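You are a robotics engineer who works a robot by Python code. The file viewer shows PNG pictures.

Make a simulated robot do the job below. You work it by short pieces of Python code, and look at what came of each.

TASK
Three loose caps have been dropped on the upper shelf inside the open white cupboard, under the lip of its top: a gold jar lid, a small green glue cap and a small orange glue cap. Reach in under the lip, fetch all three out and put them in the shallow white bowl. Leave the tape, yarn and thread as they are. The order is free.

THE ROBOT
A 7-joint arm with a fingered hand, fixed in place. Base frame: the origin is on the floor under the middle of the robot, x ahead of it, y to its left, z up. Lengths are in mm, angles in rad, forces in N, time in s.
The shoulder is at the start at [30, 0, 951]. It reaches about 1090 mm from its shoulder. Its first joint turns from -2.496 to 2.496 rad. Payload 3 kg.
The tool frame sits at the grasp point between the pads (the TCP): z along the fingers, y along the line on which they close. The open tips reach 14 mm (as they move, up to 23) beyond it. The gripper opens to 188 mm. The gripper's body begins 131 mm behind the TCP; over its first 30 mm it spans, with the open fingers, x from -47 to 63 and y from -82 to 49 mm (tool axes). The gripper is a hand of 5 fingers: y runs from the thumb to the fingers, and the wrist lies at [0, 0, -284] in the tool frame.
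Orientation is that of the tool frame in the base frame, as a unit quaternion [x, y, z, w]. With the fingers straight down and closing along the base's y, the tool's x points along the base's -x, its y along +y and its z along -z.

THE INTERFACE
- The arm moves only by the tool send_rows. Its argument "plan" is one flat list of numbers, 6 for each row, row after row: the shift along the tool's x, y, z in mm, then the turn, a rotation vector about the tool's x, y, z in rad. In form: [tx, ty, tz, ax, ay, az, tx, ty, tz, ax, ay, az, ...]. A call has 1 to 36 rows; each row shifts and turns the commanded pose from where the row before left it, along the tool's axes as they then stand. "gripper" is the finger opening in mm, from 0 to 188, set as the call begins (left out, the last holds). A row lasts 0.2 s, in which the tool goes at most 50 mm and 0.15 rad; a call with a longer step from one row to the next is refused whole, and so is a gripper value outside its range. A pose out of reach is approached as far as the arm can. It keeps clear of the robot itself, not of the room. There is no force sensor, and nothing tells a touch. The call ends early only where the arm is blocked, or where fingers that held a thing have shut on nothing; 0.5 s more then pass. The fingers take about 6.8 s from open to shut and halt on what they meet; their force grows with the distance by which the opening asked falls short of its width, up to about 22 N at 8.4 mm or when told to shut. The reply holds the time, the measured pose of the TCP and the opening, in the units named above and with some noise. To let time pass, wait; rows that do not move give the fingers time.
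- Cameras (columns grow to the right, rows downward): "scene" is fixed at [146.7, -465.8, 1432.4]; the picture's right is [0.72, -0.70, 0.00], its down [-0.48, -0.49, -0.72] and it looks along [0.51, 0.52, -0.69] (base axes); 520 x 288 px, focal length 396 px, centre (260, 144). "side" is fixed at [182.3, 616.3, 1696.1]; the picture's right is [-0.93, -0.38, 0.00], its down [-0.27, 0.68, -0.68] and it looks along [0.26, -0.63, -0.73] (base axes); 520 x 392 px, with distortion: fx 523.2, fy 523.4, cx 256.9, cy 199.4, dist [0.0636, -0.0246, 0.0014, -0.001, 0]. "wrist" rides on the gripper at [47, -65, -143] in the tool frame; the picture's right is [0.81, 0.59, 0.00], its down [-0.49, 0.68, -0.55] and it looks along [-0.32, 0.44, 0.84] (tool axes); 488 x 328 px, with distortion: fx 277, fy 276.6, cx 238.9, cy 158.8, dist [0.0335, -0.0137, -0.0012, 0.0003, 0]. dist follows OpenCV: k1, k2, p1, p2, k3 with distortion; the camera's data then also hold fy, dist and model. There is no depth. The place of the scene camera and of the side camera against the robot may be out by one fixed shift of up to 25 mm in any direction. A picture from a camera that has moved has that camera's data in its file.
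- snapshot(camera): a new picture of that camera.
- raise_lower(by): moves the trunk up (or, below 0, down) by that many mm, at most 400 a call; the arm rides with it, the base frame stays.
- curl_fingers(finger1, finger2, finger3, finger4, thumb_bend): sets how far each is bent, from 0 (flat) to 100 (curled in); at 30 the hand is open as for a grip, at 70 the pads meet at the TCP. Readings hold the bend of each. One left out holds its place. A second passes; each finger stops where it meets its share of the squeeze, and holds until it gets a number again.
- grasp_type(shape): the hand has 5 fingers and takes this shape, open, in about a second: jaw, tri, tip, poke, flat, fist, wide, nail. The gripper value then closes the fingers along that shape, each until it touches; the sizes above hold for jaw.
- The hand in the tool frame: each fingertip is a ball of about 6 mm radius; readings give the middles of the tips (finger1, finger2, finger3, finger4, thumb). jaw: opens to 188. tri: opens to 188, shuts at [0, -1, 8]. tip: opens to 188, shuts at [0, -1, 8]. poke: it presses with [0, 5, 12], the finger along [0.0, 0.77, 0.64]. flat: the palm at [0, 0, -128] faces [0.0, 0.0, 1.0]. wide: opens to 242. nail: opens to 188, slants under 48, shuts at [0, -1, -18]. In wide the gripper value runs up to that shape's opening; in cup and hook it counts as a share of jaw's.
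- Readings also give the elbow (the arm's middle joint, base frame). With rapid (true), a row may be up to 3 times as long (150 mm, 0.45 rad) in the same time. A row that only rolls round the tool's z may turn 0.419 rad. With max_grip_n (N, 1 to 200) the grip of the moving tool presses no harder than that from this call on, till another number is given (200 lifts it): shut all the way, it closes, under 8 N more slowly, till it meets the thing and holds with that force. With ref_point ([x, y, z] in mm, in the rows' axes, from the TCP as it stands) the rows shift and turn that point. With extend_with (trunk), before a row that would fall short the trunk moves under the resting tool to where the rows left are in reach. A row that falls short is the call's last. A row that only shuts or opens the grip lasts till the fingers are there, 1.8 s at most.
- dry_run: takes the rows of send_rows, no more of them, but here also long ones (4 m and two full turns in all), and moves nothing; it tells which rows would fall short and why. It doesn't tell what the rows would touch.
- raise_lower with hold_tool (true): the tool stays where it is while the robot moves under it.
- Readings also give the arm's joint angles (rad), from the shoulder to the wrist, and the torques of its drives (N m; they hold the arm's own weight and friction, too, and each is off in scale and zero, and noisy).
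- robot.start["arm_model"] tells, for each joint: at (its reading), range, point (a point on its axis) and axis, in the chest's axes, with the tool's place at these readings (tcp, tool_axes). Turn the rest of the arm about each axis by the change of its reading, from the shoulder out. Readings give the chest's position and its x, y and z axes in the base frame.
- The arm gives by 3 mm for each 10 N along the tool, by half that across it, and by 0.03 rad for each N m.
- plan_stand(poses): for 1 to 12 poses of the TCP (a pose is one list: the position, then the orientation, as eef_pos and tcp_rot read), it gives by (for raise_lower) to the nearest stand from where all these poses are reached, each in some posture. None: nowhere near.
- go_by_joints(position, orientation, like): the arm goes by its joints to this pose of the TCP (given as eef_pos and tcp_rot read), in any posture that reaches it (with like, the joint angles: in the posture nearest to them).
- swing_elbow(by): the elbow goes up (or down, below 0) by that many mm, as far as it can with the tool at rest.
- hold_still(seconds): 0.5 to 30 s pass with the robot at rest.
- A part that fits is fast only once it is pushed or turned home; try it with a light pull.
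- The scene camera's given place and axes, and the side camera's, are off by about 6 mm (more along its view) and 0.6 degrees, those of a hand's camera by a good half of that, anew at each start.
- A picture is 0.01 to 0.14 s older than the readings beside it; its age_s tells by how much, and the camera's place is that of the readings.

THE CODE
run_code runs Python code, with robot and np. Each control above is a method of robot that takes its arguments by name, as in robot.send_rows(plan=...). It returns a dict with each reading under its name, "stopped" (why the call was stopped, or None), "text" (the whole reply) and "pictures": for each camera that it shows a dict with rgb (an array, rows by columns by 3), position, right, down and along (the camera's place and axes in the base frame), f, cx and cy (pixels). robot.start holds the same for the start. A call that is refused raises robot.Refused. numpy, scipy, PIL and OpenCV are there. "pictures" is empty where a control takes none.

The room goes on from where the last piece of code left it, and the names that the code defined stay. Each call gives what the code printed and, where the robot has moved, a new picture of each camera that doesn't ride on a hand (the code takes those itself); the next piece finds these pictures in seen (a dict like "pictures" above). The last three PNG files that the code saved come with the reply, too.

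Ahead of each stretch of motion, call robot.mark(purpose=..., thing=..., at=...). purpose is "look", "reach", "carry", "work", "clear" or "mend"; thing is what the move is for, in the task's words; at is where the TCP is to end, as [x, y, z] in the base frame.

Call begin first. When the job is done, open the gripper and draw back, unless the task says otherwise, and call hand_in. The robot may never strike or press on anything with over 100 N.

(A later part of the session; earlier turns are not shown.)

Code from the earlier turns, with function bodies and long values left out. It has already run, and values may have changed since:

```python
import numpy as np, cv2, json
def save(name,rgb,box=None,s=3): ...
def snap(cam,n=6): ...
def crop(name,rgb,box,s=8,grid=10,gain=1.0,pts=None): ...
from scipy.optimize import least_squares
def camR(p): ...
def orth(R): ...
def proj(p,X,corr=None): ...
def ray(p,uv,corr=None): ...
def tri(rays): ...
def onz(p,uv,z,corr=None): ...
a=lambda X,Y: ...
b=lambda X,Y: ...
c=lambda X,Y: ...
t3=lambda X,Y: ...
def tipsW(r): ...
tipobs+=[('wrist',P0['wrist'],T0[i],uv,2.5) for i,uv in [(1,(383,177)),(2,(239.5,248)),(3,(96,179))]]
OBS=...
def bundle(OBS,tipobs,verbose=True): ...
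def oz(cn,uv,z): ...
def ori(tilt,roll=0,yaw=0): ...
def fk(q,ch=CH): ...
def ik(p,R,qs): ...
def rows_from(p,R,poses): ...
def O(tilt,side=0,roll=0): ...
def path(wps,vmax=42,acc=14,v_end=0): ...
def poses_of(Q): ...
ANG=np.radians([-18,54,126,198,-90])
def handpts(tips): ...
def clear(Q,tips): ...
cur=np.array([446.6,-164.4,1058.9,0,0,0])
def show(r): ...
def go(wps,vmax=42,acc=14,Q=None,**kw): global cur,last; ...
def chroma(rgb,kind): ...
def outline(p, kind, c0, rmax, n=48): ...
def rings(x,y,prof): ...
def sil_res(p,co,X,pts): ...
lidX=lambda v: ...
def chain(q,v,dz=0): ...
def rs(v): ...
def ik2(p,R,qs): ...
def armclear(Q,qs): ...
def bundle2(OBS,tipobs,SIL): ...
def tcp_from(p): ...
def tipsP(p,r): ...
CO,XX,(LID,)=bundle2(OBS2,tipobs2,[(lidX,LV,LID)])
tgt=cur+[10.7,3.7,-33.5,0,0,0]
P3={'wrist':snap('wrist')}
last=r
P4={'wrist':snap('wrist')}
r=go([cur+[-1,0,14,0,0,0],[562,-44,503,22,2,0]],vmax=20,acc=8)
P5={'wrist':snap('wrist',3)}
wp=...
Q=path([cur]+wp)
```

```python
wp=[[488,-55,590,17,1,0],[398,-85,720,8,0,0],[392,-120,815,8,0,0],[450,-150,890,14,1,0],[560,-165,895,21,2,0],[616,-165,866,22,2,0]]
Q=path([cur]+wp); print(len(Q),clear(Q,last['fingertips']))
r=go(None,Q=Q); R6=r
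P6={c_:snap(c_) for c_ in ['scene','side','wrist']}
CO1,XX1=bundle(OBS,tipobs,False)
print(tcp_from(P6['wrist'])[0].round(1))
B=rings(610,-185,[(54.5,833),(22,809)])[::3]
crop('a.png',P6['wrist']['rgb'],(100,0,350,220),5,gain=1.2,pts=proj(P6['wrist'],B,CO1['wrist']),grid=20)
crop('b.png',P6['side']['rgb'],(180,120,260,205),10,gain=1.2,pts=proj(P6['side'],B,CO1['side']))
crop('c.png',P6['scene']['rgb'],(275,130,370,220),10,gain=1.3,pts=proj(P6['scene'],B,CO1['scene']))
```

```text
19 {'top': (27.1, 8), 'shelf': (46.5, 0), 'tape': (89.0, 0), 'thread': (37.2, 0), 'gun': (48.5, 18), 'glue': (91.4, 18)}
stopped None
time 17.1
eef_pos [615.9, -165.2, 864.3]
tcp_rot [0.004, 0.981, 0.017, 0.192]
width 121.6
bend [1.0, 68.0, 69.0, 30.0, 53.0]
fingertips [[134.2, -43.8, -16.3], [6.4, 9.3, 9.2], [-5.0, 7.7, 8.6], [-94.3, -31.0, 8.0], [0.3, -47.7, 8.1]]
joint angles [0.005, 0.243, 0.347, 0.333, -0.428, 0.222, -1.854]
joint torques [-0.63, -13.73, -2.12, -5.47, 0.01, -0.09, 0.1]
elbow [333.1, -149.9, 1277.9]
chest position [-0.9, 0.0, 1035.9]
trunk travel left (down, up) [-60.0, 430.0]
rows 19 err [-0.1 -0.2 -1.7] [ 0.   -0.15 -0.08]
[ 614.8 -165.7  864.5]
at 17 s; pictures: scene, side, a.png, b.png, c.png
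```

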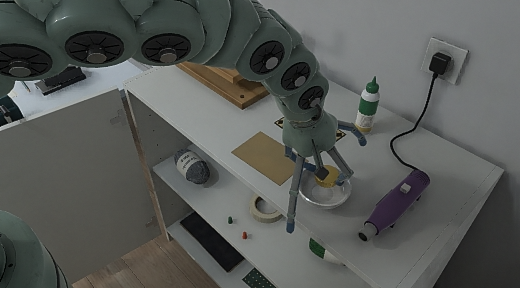

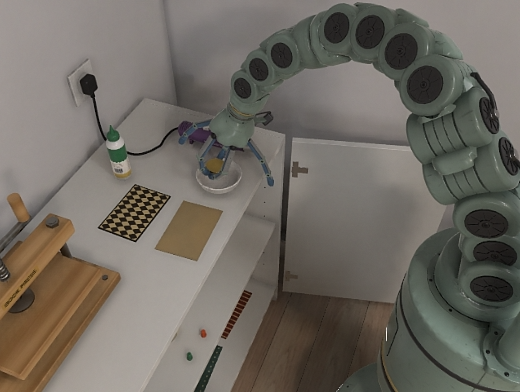

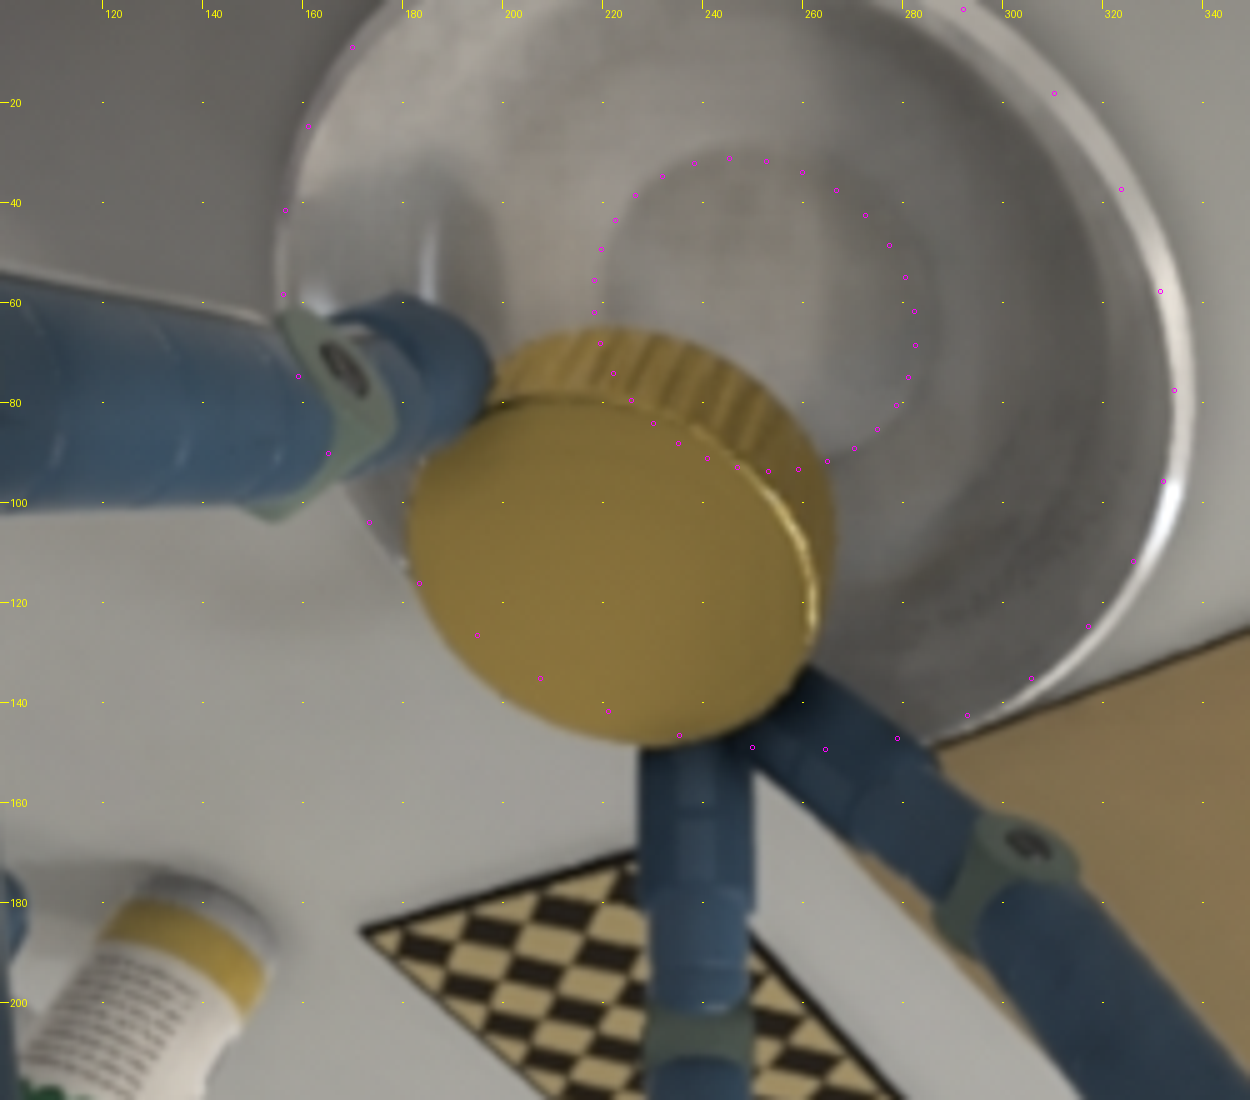

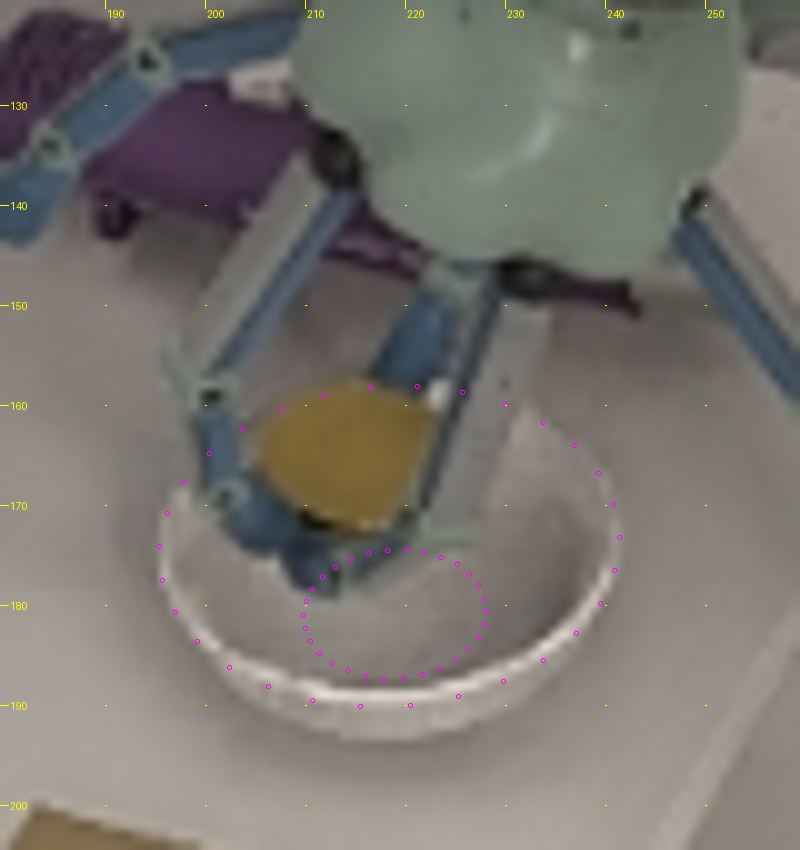

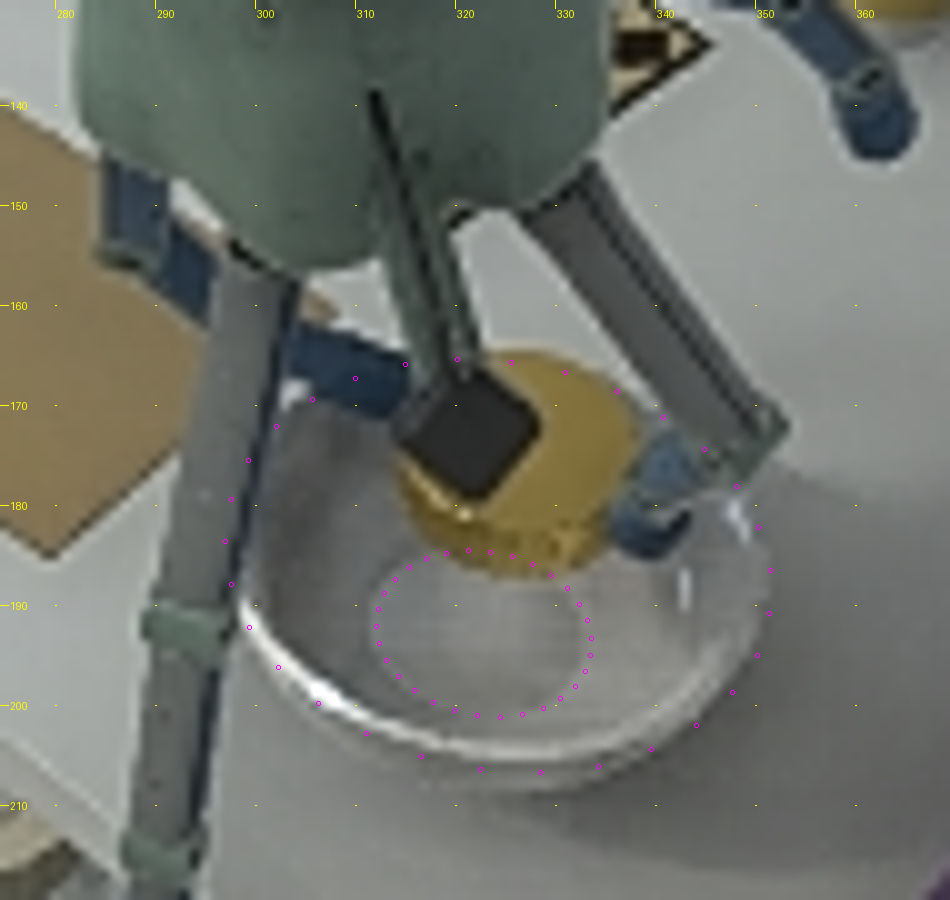

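```python
p=P6['wrist']; tp,tR=tcp_from(p)
def onplane(p,uv,i):
    tp,tR=tcp_from(p); c_,d_=ray(p,uv,CO1['wrist']); c_=tR.inv().apply(c_-tp); d_=tR.inv().apply(d_)
    n=np.array([-np.sin(ANG[i]),np.cos(ANG[i]),0]); X=c_-d_*(c_@n)/(d_@n); return np.array([np.hypot(*X[:2]),X[2]]).round(1)
F2=[onplane(p,uv,1) for uv in [(255,141),(300,175),(358,248)]]; TB=[onplane(p,uv,4) for uv in [(186,73),(165,82),(62,73)]]
print(F2,TB)
crop('a.png',p['rgb'],(0,0,488,328),3,gain=1.3,grid=20)
prof=np.array([(0,810.5),(22,810.5),(29,812.5),(36,816),(42,820.5),(47,826),(51.5,835),(55,835)])
profD=np.concatenate([np.linspace(prof[i],prof[i+1],25) for i in range(len(prof)-1)])
BC=np.array([609,-185])
def bowld(X):
    rz=np.c_[np.linalg.norm(X[:,:2]-BC,axis=1),X[:,2]]; d=np.linalg.norm(rz[:,None]-profD[None],axis=2).min(1)
    return d*np.where((rz[:,0]<55)&(rz[:,1]<np.interp(rz[:,0],*prof.T)),-1,1)
def fing(i,rz):
    rz=np.array(rz,float); D=np.concatenate([np.linspace(rz[j],rz[j+1],12) for j in range(len(rz)-1)])
    return np.c_[D[:,0]*np.cos(ANG[i]),D[:,0]*np.sin(ANG[i]),D[:,1]]
lidT=O(22,2).inv().apply(rings(2.3,-19.7,[(23,-17)]))
for pose in [(617,-165,834,22,2),(617,-170,835,22,2),(612,-170,834,22,2),(608,-172,834,22,2),(607,-174,833,22,-3),(607,-176,833,22,-6),(607,-176,833,18,-6),(600,-174,833,16,-4),(598,-170,832,13,0)]:
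    R=O(*pose[3:]); t=np.array(pose[:3])
    print(pose,'f2',(bowld(t+R.apply(fing(1,[(10,8.5)]+F2[1:]))).min()-6.5).round(1),'f3',(bowld(t+R.apply(fing(2,[(10,8.5)]+F2[1:]))).min()-6.5).round(1),
      'th',(bowld(t+R.apply(fing(4,[(48,8)]+TB[1:]))).min()-6.5).round(1),'th open',(bowld(t+R.apply(fing(4,[(54,8)]+TB[1:]))).min()-6.5).round(1),'lid',bowld(t+R.apply(lidT)).min().round(1))
```

```text
[array([10.9,  9. ]), array([ 35.9, -16. ]), array([ 53.2, -61.3])] [array([47. ,  9.7]), array([ 53.1, -21.6]), array([ 74.4, -69.5])]
(617, -165, 834, 22, 2) f2 -0.8 f3 5.3 th 4.2 th open 0.8 lid 2.1
(617, -170, 835, 22, 2) f2 2.5 f3 8.8 th 2.3 th open -1.7 lid 2.5
(612, -170, 834, 22, 2) f2 0.7 f3 9.2 th 2.3 th open -1.6 lid 3.5
(608, -172, 834, 22, 2) f2 0.6 f3 10.7 th 1.4 th open -2.8 lid 3.7
(607, -174, 833, 22, -3) f2 -2.2 f3 9.8 th 2.1 th open -2.2 lid 4.7
(607, -176, 833, 22, -6) f2 -2.0 f3 9.5 th 2.2 th open -2.8 lid 5.1
(607, -176, 833, 18, -6) f2 -0.9 f3 8.9 th 2.0 th open -2.9 lid 4.7
(600, -174, 833, 16, -4) f2 -2.3 f3 8.9 th 1.9 th open -2.4 lid 4.1
(598, -170, 832, 13, 0) f2 -2.7 f3 7.1 th 1.1 th open -2.6 lid 1.4
at 17 s; pictures: a.png
```

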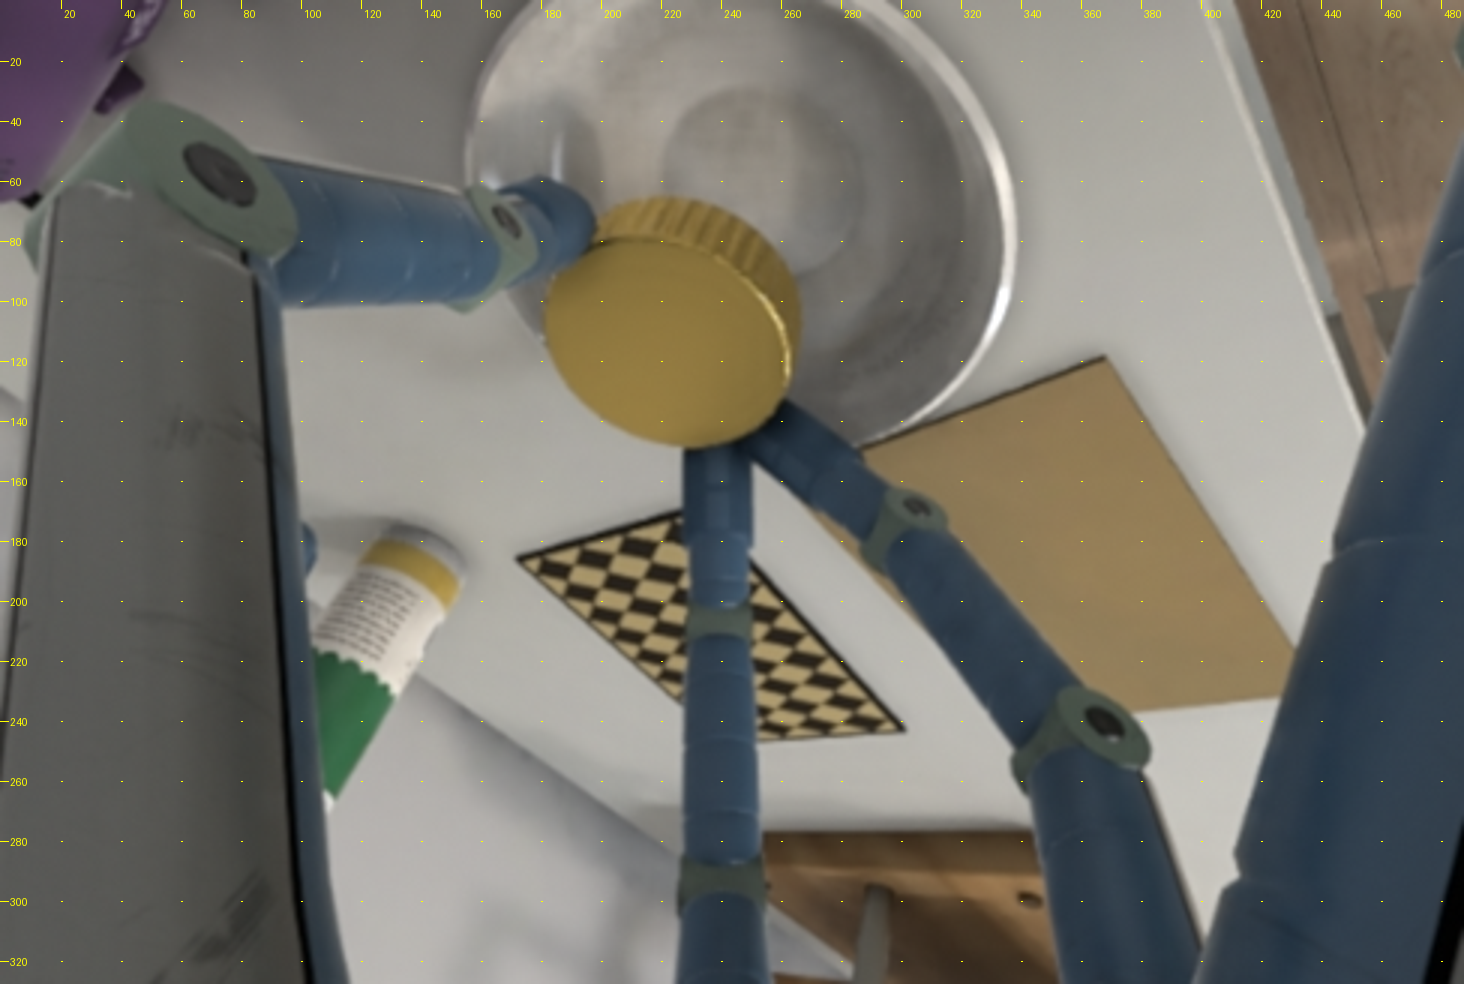

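```python
r=go([[617.5,-166.5,837.5,22,2,0]],vmax=12,acc=6)
robot.mark(purpose='clear',thing='gold jar lid',at=[605,-165,885])
r=robot.curl_fingers(thumb_bend=49.5); show(r); last=r
P7={'wrist':snap('wrist',3)}
crop('a.png',P7['wrist']['rgb'],(100,0,350,220),4,gain=1.3,pts=proj(P7['wrist'],B,CO1['wrist']),grid=20)
```

```text
stopped None
time 18.3
eef_pos [617.3, -167.5, 838.0]
tcp_rot [0.003, 0.981, 0.016, 0.191]
width 121.6
bend [1.0, 68.0, 69.0, 30.0, 53.0]
fingertips [[134.2, -43.8, -16.3], [6.4, 9.3, 9.2], [-5.0, 7.7, 8.6], [-94.3, -31.0, 8.0], [0.3, -47.7, 8.1]]
joint angles [-0.003, 0.262, 0.361, 0.333, -0.424, 0.204, -1.88]
joint torques [-1.43, -15.27, -2.36, -2.27, 0.07, -0.62, 0.07]
elbow [340.8, -153.6, 1257.8]
chest position [-0.9, 0.0, 1035.9]
trunk travel left (down, up) [-60.0, 430.0]
rows 4 err [-0.2 -1.   0.5] [-0.13 -0.04  0.01]
stopped None
time 19.3
eef_pos [617.5, -167.5, 837.9]
tcp_rot [0.003, 0.981, 0.016, 0.192]
width 122.7
bend [1.0, 67.0, 70.0, 30.0, 49.0]
fingertips [[135.3, -44.3, -16.8], [6.7, 9.2, 9.3], [-3.7, 5.6, 7.6], [-94.3, -31.0, 8.0], [-0.6, -56.4, 7.4]]
joint angles [-0.003, 0.262, 0.361, 0.333, -0.424, 0.202, -1.88]
joint torques [-0.87, -14.75, -2.16, -2.94, 0.03, -0.76, 0.11]
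elbow [340.8, -153.6, 1257.8]
chest position [-0.9, 0.0, 1035.9]
trunk travel left (down, up) [-60.0, 430.0]
at 19 s; pictures: scene, side, a.png
```

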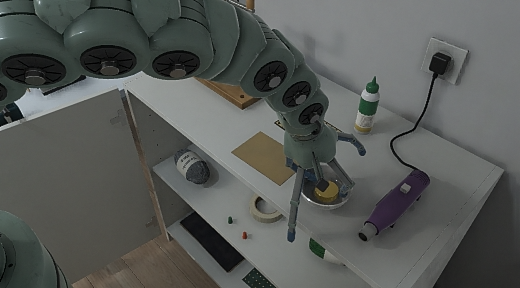

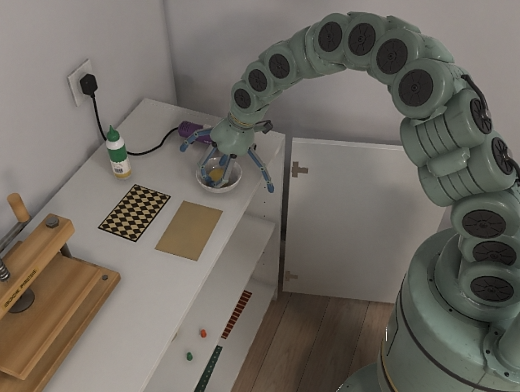

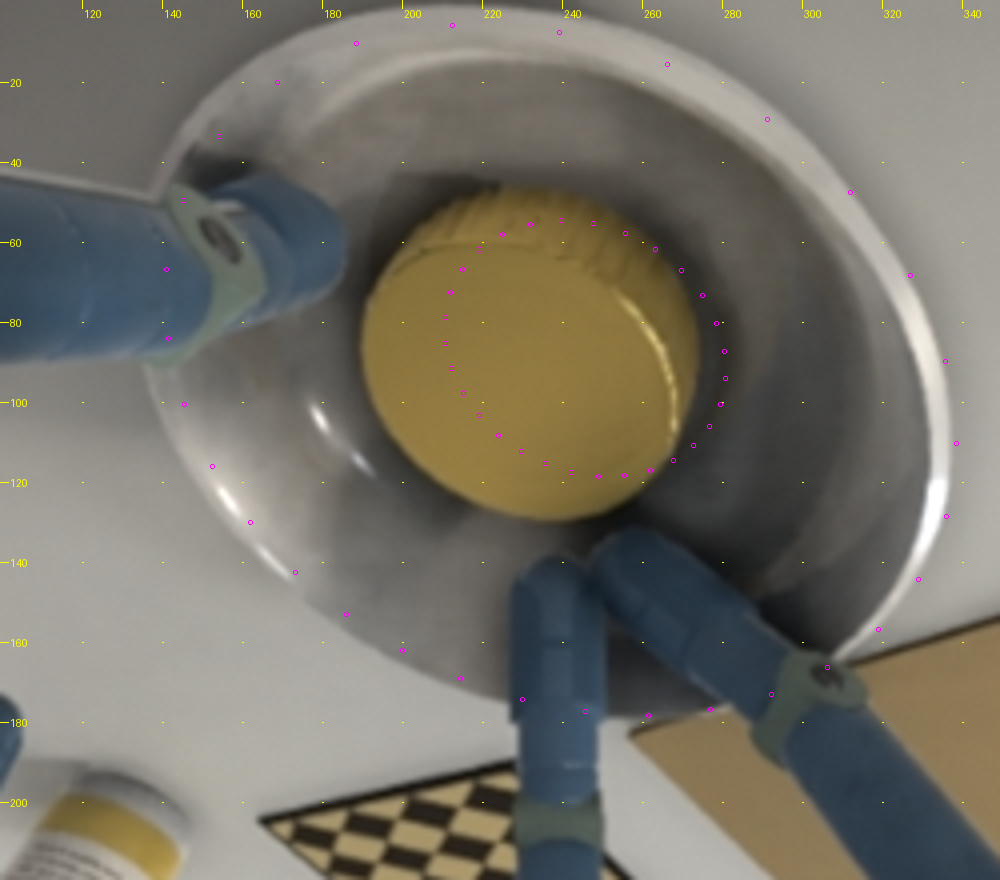

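```python
r=go([cur+[-1,0,18,0,0,0],[606,-164,876,22,2,0]],vmax=24,acc=10)
robot.mark(purpose='reach',thing='small orange glue cap',at=[573,31,469])
r=robot.curl_fingers(finger2=64,finger3=64,thumb_bend=64)
tipsC=[[135,-44,-17],[12.3,17,8],[-12.3,17,8],[-95,-31,8],[0,-21,8]]
wp=[[545,-148,890,20,2,0],[450,-110,882,14,1,0],[392,-50,812,8,0,0],[398,0,720,8,0,0],[486,25,585,17,1,0],[543,31,522,20.5,2,0],[568,32,497,22,2,0]]
Q=path([cur]+wp); cl=clear(Q,tipsC); ac=armclear(Q,last['joint angles']); print(len(Q),cl,ac)
d=robot.dry_run(plan=rows_from(cur[:3],O(*cur[3:]),poses_of(Q)))['text']; print(d)
assert 'every row' in d and min(ac)>58 and min(v[0] for v in cl.values())>15
r=go(None,Q=Q); R8=r
P8={c_:snap(c_) for c_ in ['scene','side','wrist']}
save('a.png',np.clip(P8['wrist']['rgb']*1.3,0,255),s=2)
crop('b.png',P8['wrist']['rgb'],(190,80,310,200),9,gain=1.4,pts=np.r_[proj(P8['wrist'],tipsP(P8['wrist'],r),CO['wrist']),proj(P8['wrist'],[[576,31,450],[576,31,472]],CO['wrist'])])
```

```text
stopped None
time 20.5
eef_pos [607.0, -166.0, 875.6]
tcp_rot [0.002, 0.981, 0.016, 0.192]
width 122.8
bend [1.0, 67.0, 70.0, 30.0, 49.0]
fingertips [[135.3, -44.3, -16.8], [6.7, 9.2, 9.3], [-3.7, 5.6, 7.6], [-94.3, -31.0, 8.0], [0.1, -56.3, 7.9]]
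joint angles [0.038, 0.225, 0.333, 0.349, -0.447, 0.22, -1.827]
joint torques [-1.32, -14.45, -2.11, -2.3, 0.06, -0.78, 0.08]
elbow [320.4, -151.5, 1292.3]
chest position [-0.9, 0.0, 1035.9]
trunk travel left (down, up) [-60.0, 430.0]
rows 4 err [ 1.  -2.  -0.4] [-0.16 -0.15  0.12]
20 {'top': (19.6, 19), 'shelf': (29.6, 19), 'tape': (42.3, 19), 'thread': (108.1, 19), 'gun': (76.1, 0), 'glue': (111.4, 0)} [209, 217, 224, 231, 239, 241, 233, 218, 195, 173, 153, 135, 118, 104, 95, 86, 77, 71, 67, 65]
every row is in reach
fingertips at the last pose, as now bent (base frame): [[436.0, -11.0, 460.0], [559.0, 48.0, 486.0], [582.0, 48.0, 495.0], [659.0, 0.0, 524.0], [571.0, 2.0, 487.0]]
stopped None
time 26.3
eef_pos [566.4, 30.3, 497.2]
tcp_rot [0.004, 0.982, 0.018, 0.188]
width 124.4
bend [1.0, 64.0, 64.0, 30.0, 64.0]
fingertips [[135.3, -44.3, -16.8], [11.9, 16.8, 6.8], [-11.9, 15.6, 8.2], [-94.3, -31.0, 8.0], [-0.3, -20.2, 8.2]]
joint angles [0.14, 0.532, -0.155, 0.358, 0.136, -0.089, -1.532]
joint torques [-0.35, -14.79, 0.46, -1.35, -0.15, -0.42, 0.16]
elbow [419.9, 13.1, 995.9]
chest position [-0.6, 0.6, 1034.4]
trunk travel left (down, up) [-60.0, 430.0]
rows 20 err [-1.6 -1.7  0.2] [ 0.11  0.33 -0.05]
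at 26 s; pictures: scene, side, a.png, b.png
```

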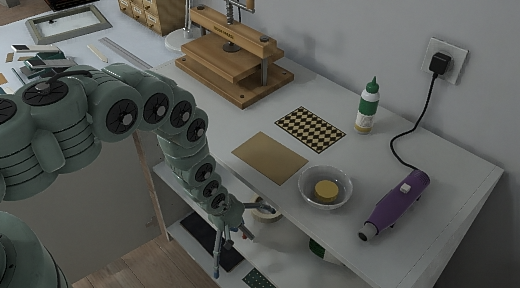

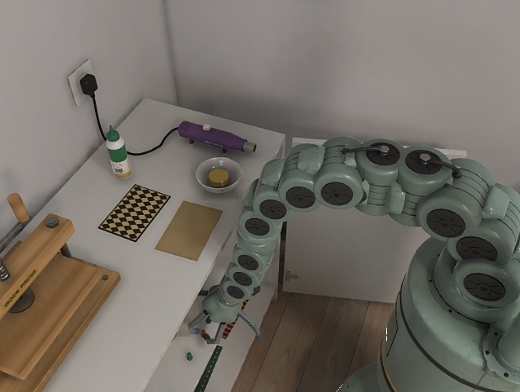

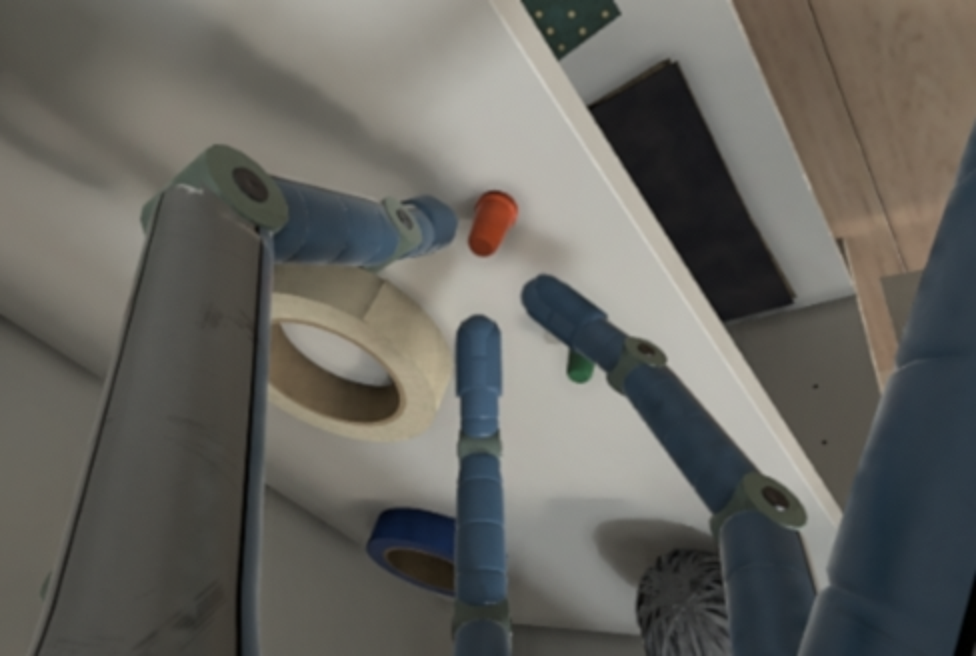

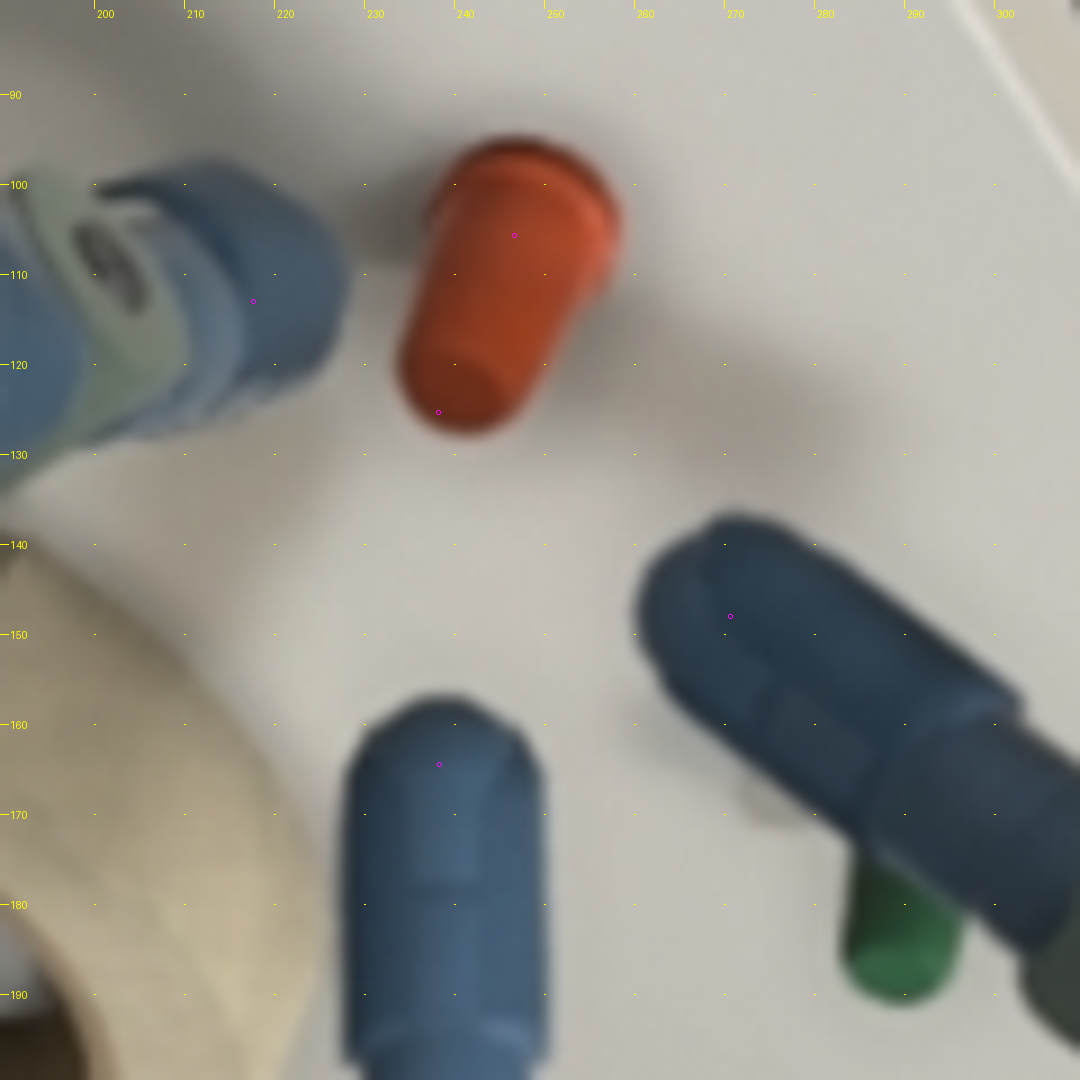

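```python
p=P8['wrist']; cap=onz(p,(247.6,104.3),450,CO['wrist']); tp,tR=tcp_from(p); mid=tp+tR.apply([0,0,8]); print(cap.round(1),tp.round(1),mid.round(1))
dxy=cap[:2]-mid[:2]; tgt=np.r_[cur[:2]+dxy,469.5,cur[3:]]; print(tgt)
assert np.linalg.norm(dxy-[6,0])<4
r=go([np.r_[cur[:2]+0.85*dxy,485,cur[3:]],tgt],vmax=11,acc=6); R9=r
P9={'wrist':snap('wrist',3)}
crop('b.png',P9['wrist']['rgb'],(190,80,310,200),7,gain=1.4,pts=np.r_[proj(P9['wrist'],tipsP(P9['wrist'],r),CO['wrist']),proj(P9['wrist'],tipsP(P9['wrist'],{'fingertips':[[0,0,8]]}),CO['wrist'])])
```

```text
[574.7  30.4 450. ] [565.9  30.  496. ] [568.8  30.2 488.6]
[573.84792508  32.16830223 469.5         22.           2.           0.        ]
stopped None
time 27.3
eef_pos [572.6, 31.8, 468.9]
tcp_rot [0.005, 0.982, 0.018, 0.188]
width 124.4
bend [1.0, 64.0, 64.0, 30.0, 64.0]
fingertips [[135.3, -44.3, -16.8], [11.9, 16.8, 6.8], [-11.9, 15.6, 8.2], [-94.3, -31.0, 8.0], [-0.3, -20.2, 8.2]]
joint angles [0.098, 0.567, -0.108, 0.325, 0.145, -0.08, -1.599]
joint torques [-0.76, -14.89, 0.09, -1.26, -0.12, -0.28, 0.12]
elbow [419.6, 13.3, 964.0]
chest position [-0.4, 0.6, 1034.4]
trunk travel left (down, up) [-60.0, 430.0]
rows 4 err [-1.2 -0.4 -0.6] [ 0.13  0.33 -0.16]
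at 27 s; pictures: scene, side, b.png
```

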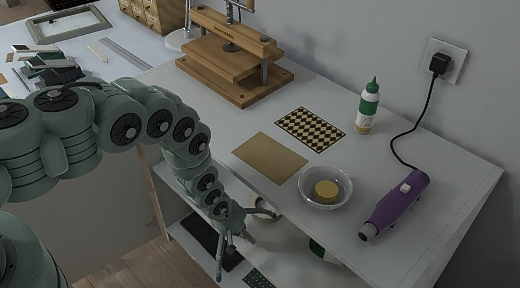

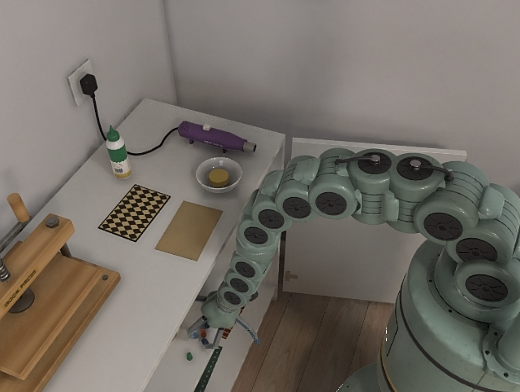

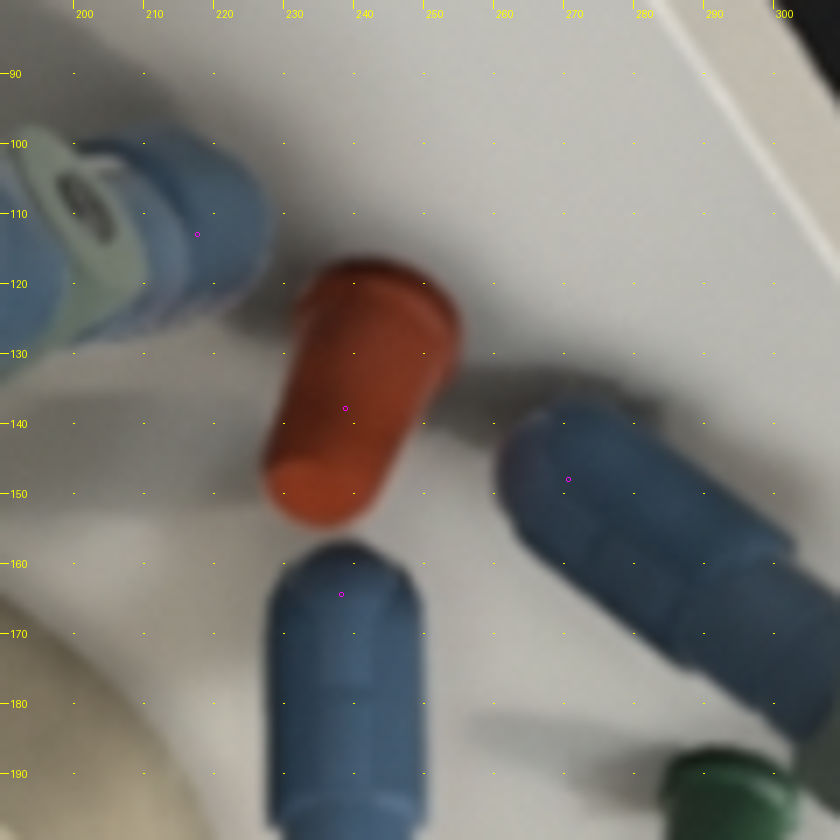

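```python
r=robot.curl_fingers(finger2=70,finger3=70,thumb_bend=72); show(r); last=r
p=snap('wrist',3); crop('b.png',p['rgb'],(190,80,310,200),7,gain=1.4)
```

```text
stopped None
time 28.6
eef_pos [572.7, 32.4, 469.9]
tcp_rot [0.004, 0.982, 0.018, 0.189]
width 127.2
bend [1.0, 66.0, 67.0, 30.0, 69.0]
fingertips [[135.3, -44.3, -16.8], [8.6, 11.9, 10.2], [-7.1, 9.5, 8.5], [-94.3, -31.0, 8.0], [0.6, -7.1, 6.5]]
joint angles [0.098, 0.565, -0.108, 0.326, 0.145, -0.082, -1.599]
joint torques [-1.07, -12.66, 0.03, -0.11, -0.1, 0.01, 0.12]
elbow [418.9, 10.6, 967.3]
chest position [-0.6, 0.6, 1034.4]
trunk travel left (down, up) [-60.0, 430.0]
at 29 s; pictures: scene, side, b.png
```

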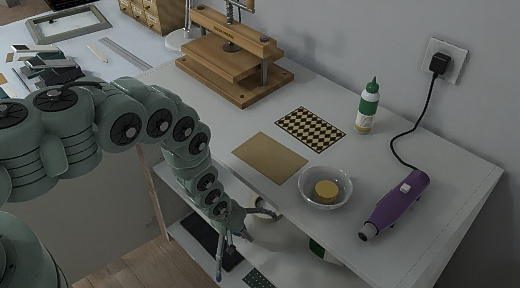

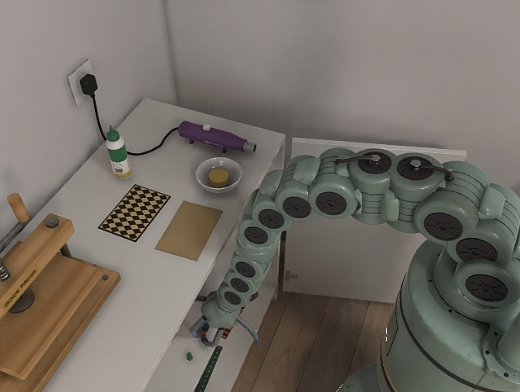

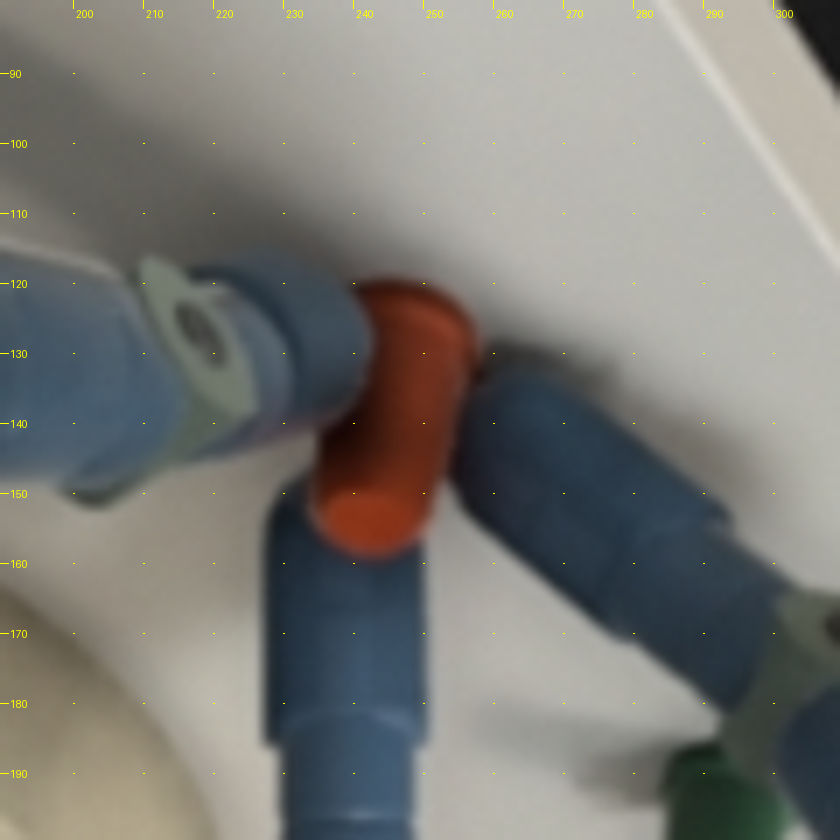

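```python
robot.mark(purpose='carry',thing='small orange glue cap',at=[585,-200,838])
r=go([cur+[-1,0,14,0,0,0],[555,28,505,22,2,0]],vmax=20,acc=8); R10=r
P10={c_:snap(c_) for c_ in ['scene','side','wrist']}
crop('a.png',P10['wrist']['rgb'],(170,60,330,220),6,gain=1.4)
V=[(cn,P10[cn],outline(P10[cn],'lid',proj(P10[cn],[618,-187,820],CO1[cn])[0],20)) for cn in ['scene','side']]
s=least_squares(lambda v:np.concatenate([sil_res(p,CO1[cn],lidX(np.r_[v,15]),pts) for cn,p,pts in V]),[618,-187,812,23.5],loss='soft_l1',f_scale=0.3); print(s.x.round(1)); LB=s.x
crop('b.png',P10['side']['rgb'],(185,145,255,200),12,gain=1.2,pts=proj(P6['side'],B,CO1['side']))
crop('c.png',P10['scene']['rgb'],(285,155,365,220),12,gain=1.3,pts=proj(P6['scene'],B,CO1['scene']))
```

```text
stopped None
time 29.9
eef_pos [554.8, 28.9, 504.3]
tcp_rot [0.004, 0.982, 0.018, 0.19]
width 127.7
bend [1.0, 65.0, 67.0, 30.0, 70.0]
fingertips [[135.3, -44.3, -16.8], [9.1, 13.3, 10.2], [-7.2, 10.4, 8.7], [-94.3, -31.0, 8.0], [0.0, -5.4, 6.8]]
joint angles [0.157, 0.52, -0.175, 0.38, 0.11, -0.108, -1.48]
joint torques [-0.71, -13.9, 0.54, -0.64, -0.1, -0.66, 0.06]
elbow [415.1, 13.3, 1000.5]
chest position [-0.5, 0.6, 1034.4]
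trunk travel left (down, up) [-60.0, 430.0]
rows 5 err [-0.2  0.9 -0.7] [ 0.11  0.1  -0.05]
[ 614.2 -189.4  808.2   29.3]
at 30 s; pictures: scene, side, a.png, b.png, c.png
```

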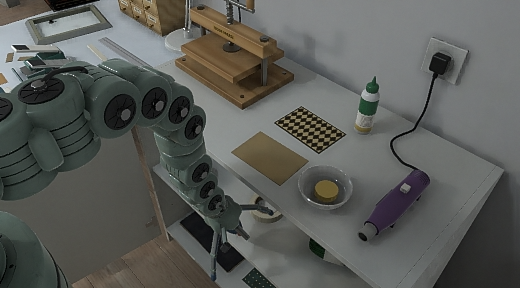

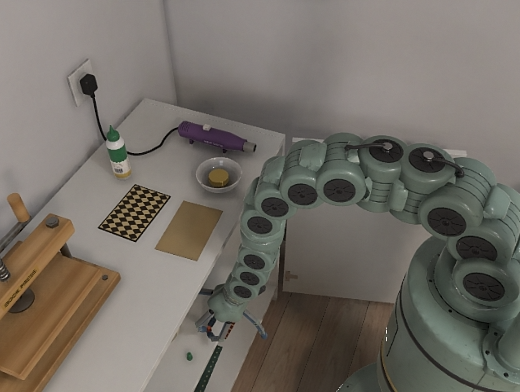

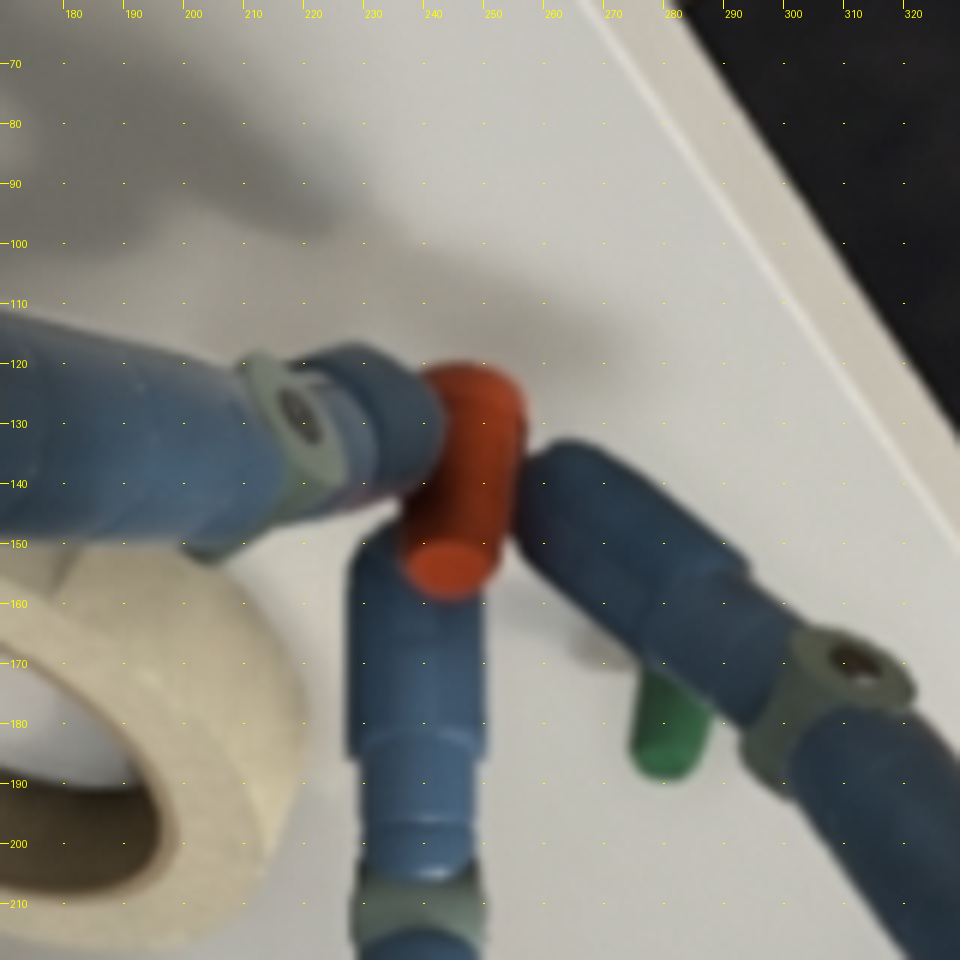

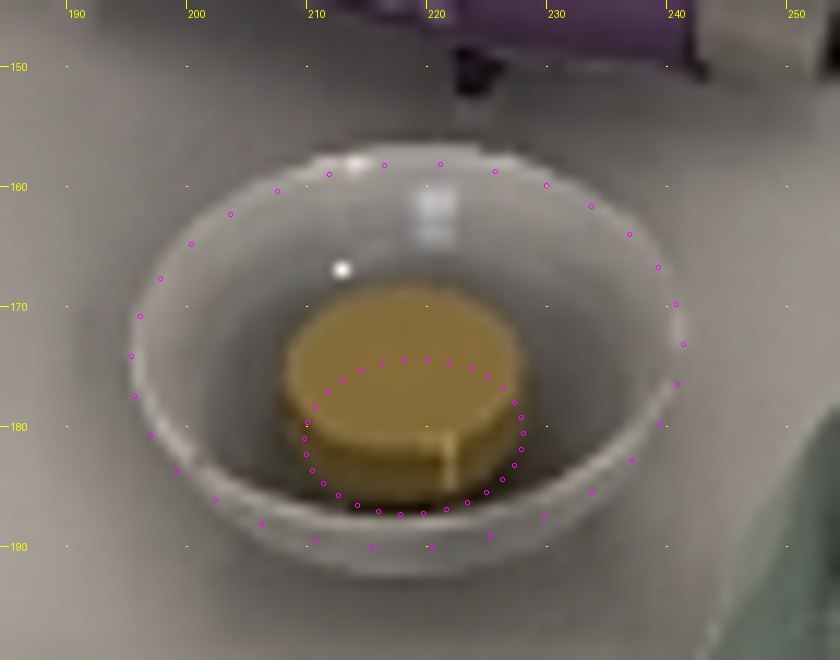

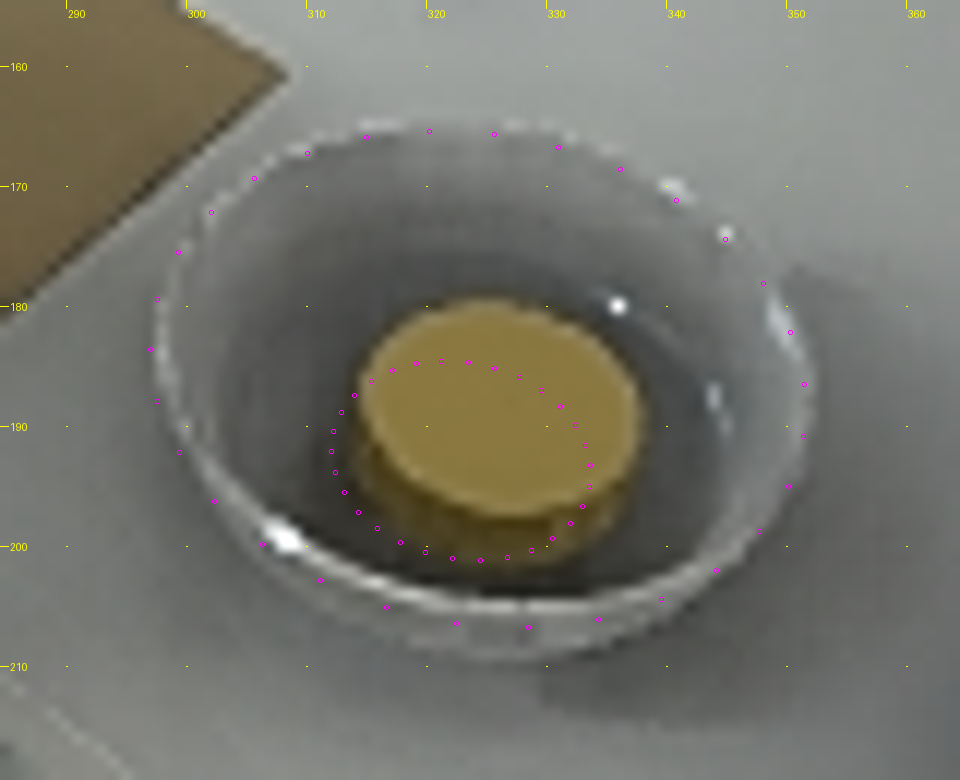

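```python
BC=tri([ray(P10['side'],(218.5,172.6),CO1['side']),ray(P10['scene'],(324.9,185),CO1['scene'])])[0]; print('rim',BC); BC=BC[:2]
LC=tri([ray(P10['side'],(218.1,175.1),CO1['side']),ray(P10['scene'],(326.1,188.4),CO1['scene'])])[0]; print('lid top',LC)
def lidd(X): return np.hypot(np.maximum(0,np.linalg.norm(X[:,:2]-LC[:2],axis=1)-23.5),np.maximum(0,X[:,2]-LC[2]))
FH=np.concatenate([fing(i,[(rr,9),(rr+24,-17),(rr+40,-62)]) for i,rs_ in [(1,(15,18)),(2,(12,16)),(4,(5,16))] for rr in rs_])
capT=O(22,2).inv().apply(rings(2,2.5,[(7,-19.5),(4.5,1)])[::5])
def score(x,y,t,sd):
    R=O(t,sd); F=R.apply(FH); C=R.apply(capT)
    zc=zf=None
    for z in np.arange(856,825,-1.):
        o=np.array([x,y,z])
        if zf is None and min(bowld(F+o).min(),lidd(F+o).min())<6.5: zf=z
        if zc is None and (bowld(C+o).min()<0 or lidd(C+o).min()<=0.01): zc=z
        if zc and zf: break
    return zf or 825,zc or 825
for t in (22,12):
  for an in range(0,360,30):
    off=O(t,2).apply(capT[:18].mean(0))[:2]
    xy=LC[:2]+34*np.array([np.cos(np.radians(an)),np.sin(np.radians(an))])-off
    print(t,an,xy.round(),score(*xy,t,2))
```

```text
rim [ 610.31644709 -186.61206041  834.69503192]
lid top [ 613.22695343 -188.82718809  823.49463696]
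22 0 [ 645. -191.] (np.float64(844.0), np.float64(842.0))
22 30 [ 641. -174.] (np.float64(845.0), np.float64(840.0))
22 60 [ 628. -162.] (np.float64(845.0), np.float64(839.0))
22 90 [ 611. -157.] (np.float64(849.0), np.float64(837.0))
22 120 [ 594. -162.] (np.float64(850.0), np.float64(836.0))
22 150 [ 582. -174.] (np.float64(849.0), np.float64(836.0))
22 180 [ 577. -191.] (np.float64(847.0), np.float64(837.0))
22 210 [ 582. -208.] (np.float64(846.0), np.float64(838.0))
22 240 [ 594. -221.] (np.float64(850.0), np.float64(839.0))
22 270 [ 611. -225.] (np.float64(850.0), np.float64(841.0))
22 300 [ 628. -221.] (np.float64(850.0), np.float64(842.0))
22 330 [ 641. -208.] (np.float64(850.0), np.float64(842.0))
12 0 [ 649. -191.] (np.float64(847.0), np.float64(843.0))
12 30 [ 644. -174.] (np.float64(847.0), np.float64(841.0))
12 60 [ 632. -162.] (np.float64(847.0), np.float64(839.0))
12 90 [ 615. -157.] (np.float64(847.0), np.float64(837.0))
12 120 [ 598. -162.] (np.float64(848.0), np.float64(836.0))
12 150 [ 585. -174.] (np.float64(846.0), np.float64(835.0))
12 180 [ 581. -191.] (np.float64(842.0), np.float64(835.0))
12 210 [ 585. -208.] (np.float64(845.0), np.float64(837.0))
12 240 [ 598. -221.] (np.float64(850.0), np.float64(839.0))
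12 270 [ 615. -225.] (np.float64(850.0), np.float64(841.0))
12 300 [ 632. -221.] (np.float64(850.0), np.float64(843.0))
12 330 [ 644. -208.] (np.float64(850.0), np.float64(843.0))
at 30 s; pictures: none, as the robot has not moved
```

```python
robot.mark(purpose='carry',thing='small orange glue cap',at=[582,-189,844])
wp=[[486,15,590,17,1,0],[398,-35,720,8,0,0],[392,-90,812,8,0,0],[450,-150,880,10,1,0],[545,-184,888,12,2,0],[579,-189,868,12,2,0],[582.5,-189,844,12,2,0]]
Q=path([cur]+wp,acc=11); cl=clear(Q,last['fingertips']); ac=armclear(Q,last['joint angles']); print(len(Q),cl,ac)
d=robot.dry_run(plan=rows_from(cur[:3],O(*cur[3:]),poses_of(Q)))['text']; print(d)
assert 'every row' in d and min(ac)>58 and min(v[0] for v in cl.values())>15
r=go(None,Q=Q); R11=r
P11={c_:snap(c_,3) for c_ in ['scene','side','wrist']}
B=rings(*BC,[(54.5,834.7),(22,809)])[::3]
crop('a.png',P11['wrist']['rgb'],(80,30,330,260),4,gain=1.3,pts=proj(P11['wrist'],B,CO['wrist']),grid=20)
crop('b.png',P11['side']['rgb'],(185,135,265,205),10,gain=1.2)
crop('c.png',P11['scene']['rgb'],(275,145,365,220),10,gain=1.3)
```

```text
20 {'top': (23.6, 19), 'shelf': (44.6, 0), 'tape': (57.9, 0), 'thread': (106.8, 0), 'gun': (46.1, 19), 'glue': (127.5, 19)} [76, 79, 84, 90, 99, 112, 129, 148, 167, 188, 212, 228, 237, 235, 228, 224, 218, 202, 187, 180]
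every row is in reach
fingertips at the last pose, as now bent (base frame): [[447.0, -233.0, 831.0], [576.0, -176.0, 832.0], [591.0, -179.0, 836.0], [677.0, -221.0, 854.0], [584.0, -195.0, 836.0]]
stopped None
time 34.4
eef_pos [581.8, -188.4, 843.4]
tcp_rot [0.002, 0.995, 0.017, 0.103]
width 127.7
bend [1.0, 65.0, 67.0, 30.0, 70.0]
fingertips [[135.3, -44.3, -16.8], [9.1, 13.3, 10.2], [-7.2, 10.4, 8.7], [-94.3, -31.0, 8.0], [0.0, -5.4, 6.8]]
joint angles [-0.047, 0.278, 0.37, 0.271, -0.407, 0.318, -1.932]
joint torques [-0.24, -13.85, -2.47, -1.77, -0.07, 0.24, 0.11]
elbow [349.5, -151.9, 1260.5]
chest position [1.0, -0.4, 1036.4]
trunk travel left (down, up) [-60.0, 430.0]
rows 20 err [-0.7  0.6 -0.6] [-0.04  0.18 -0.02]
at 34 s; pictures: scene, side, a.png, b.png, c.png
```

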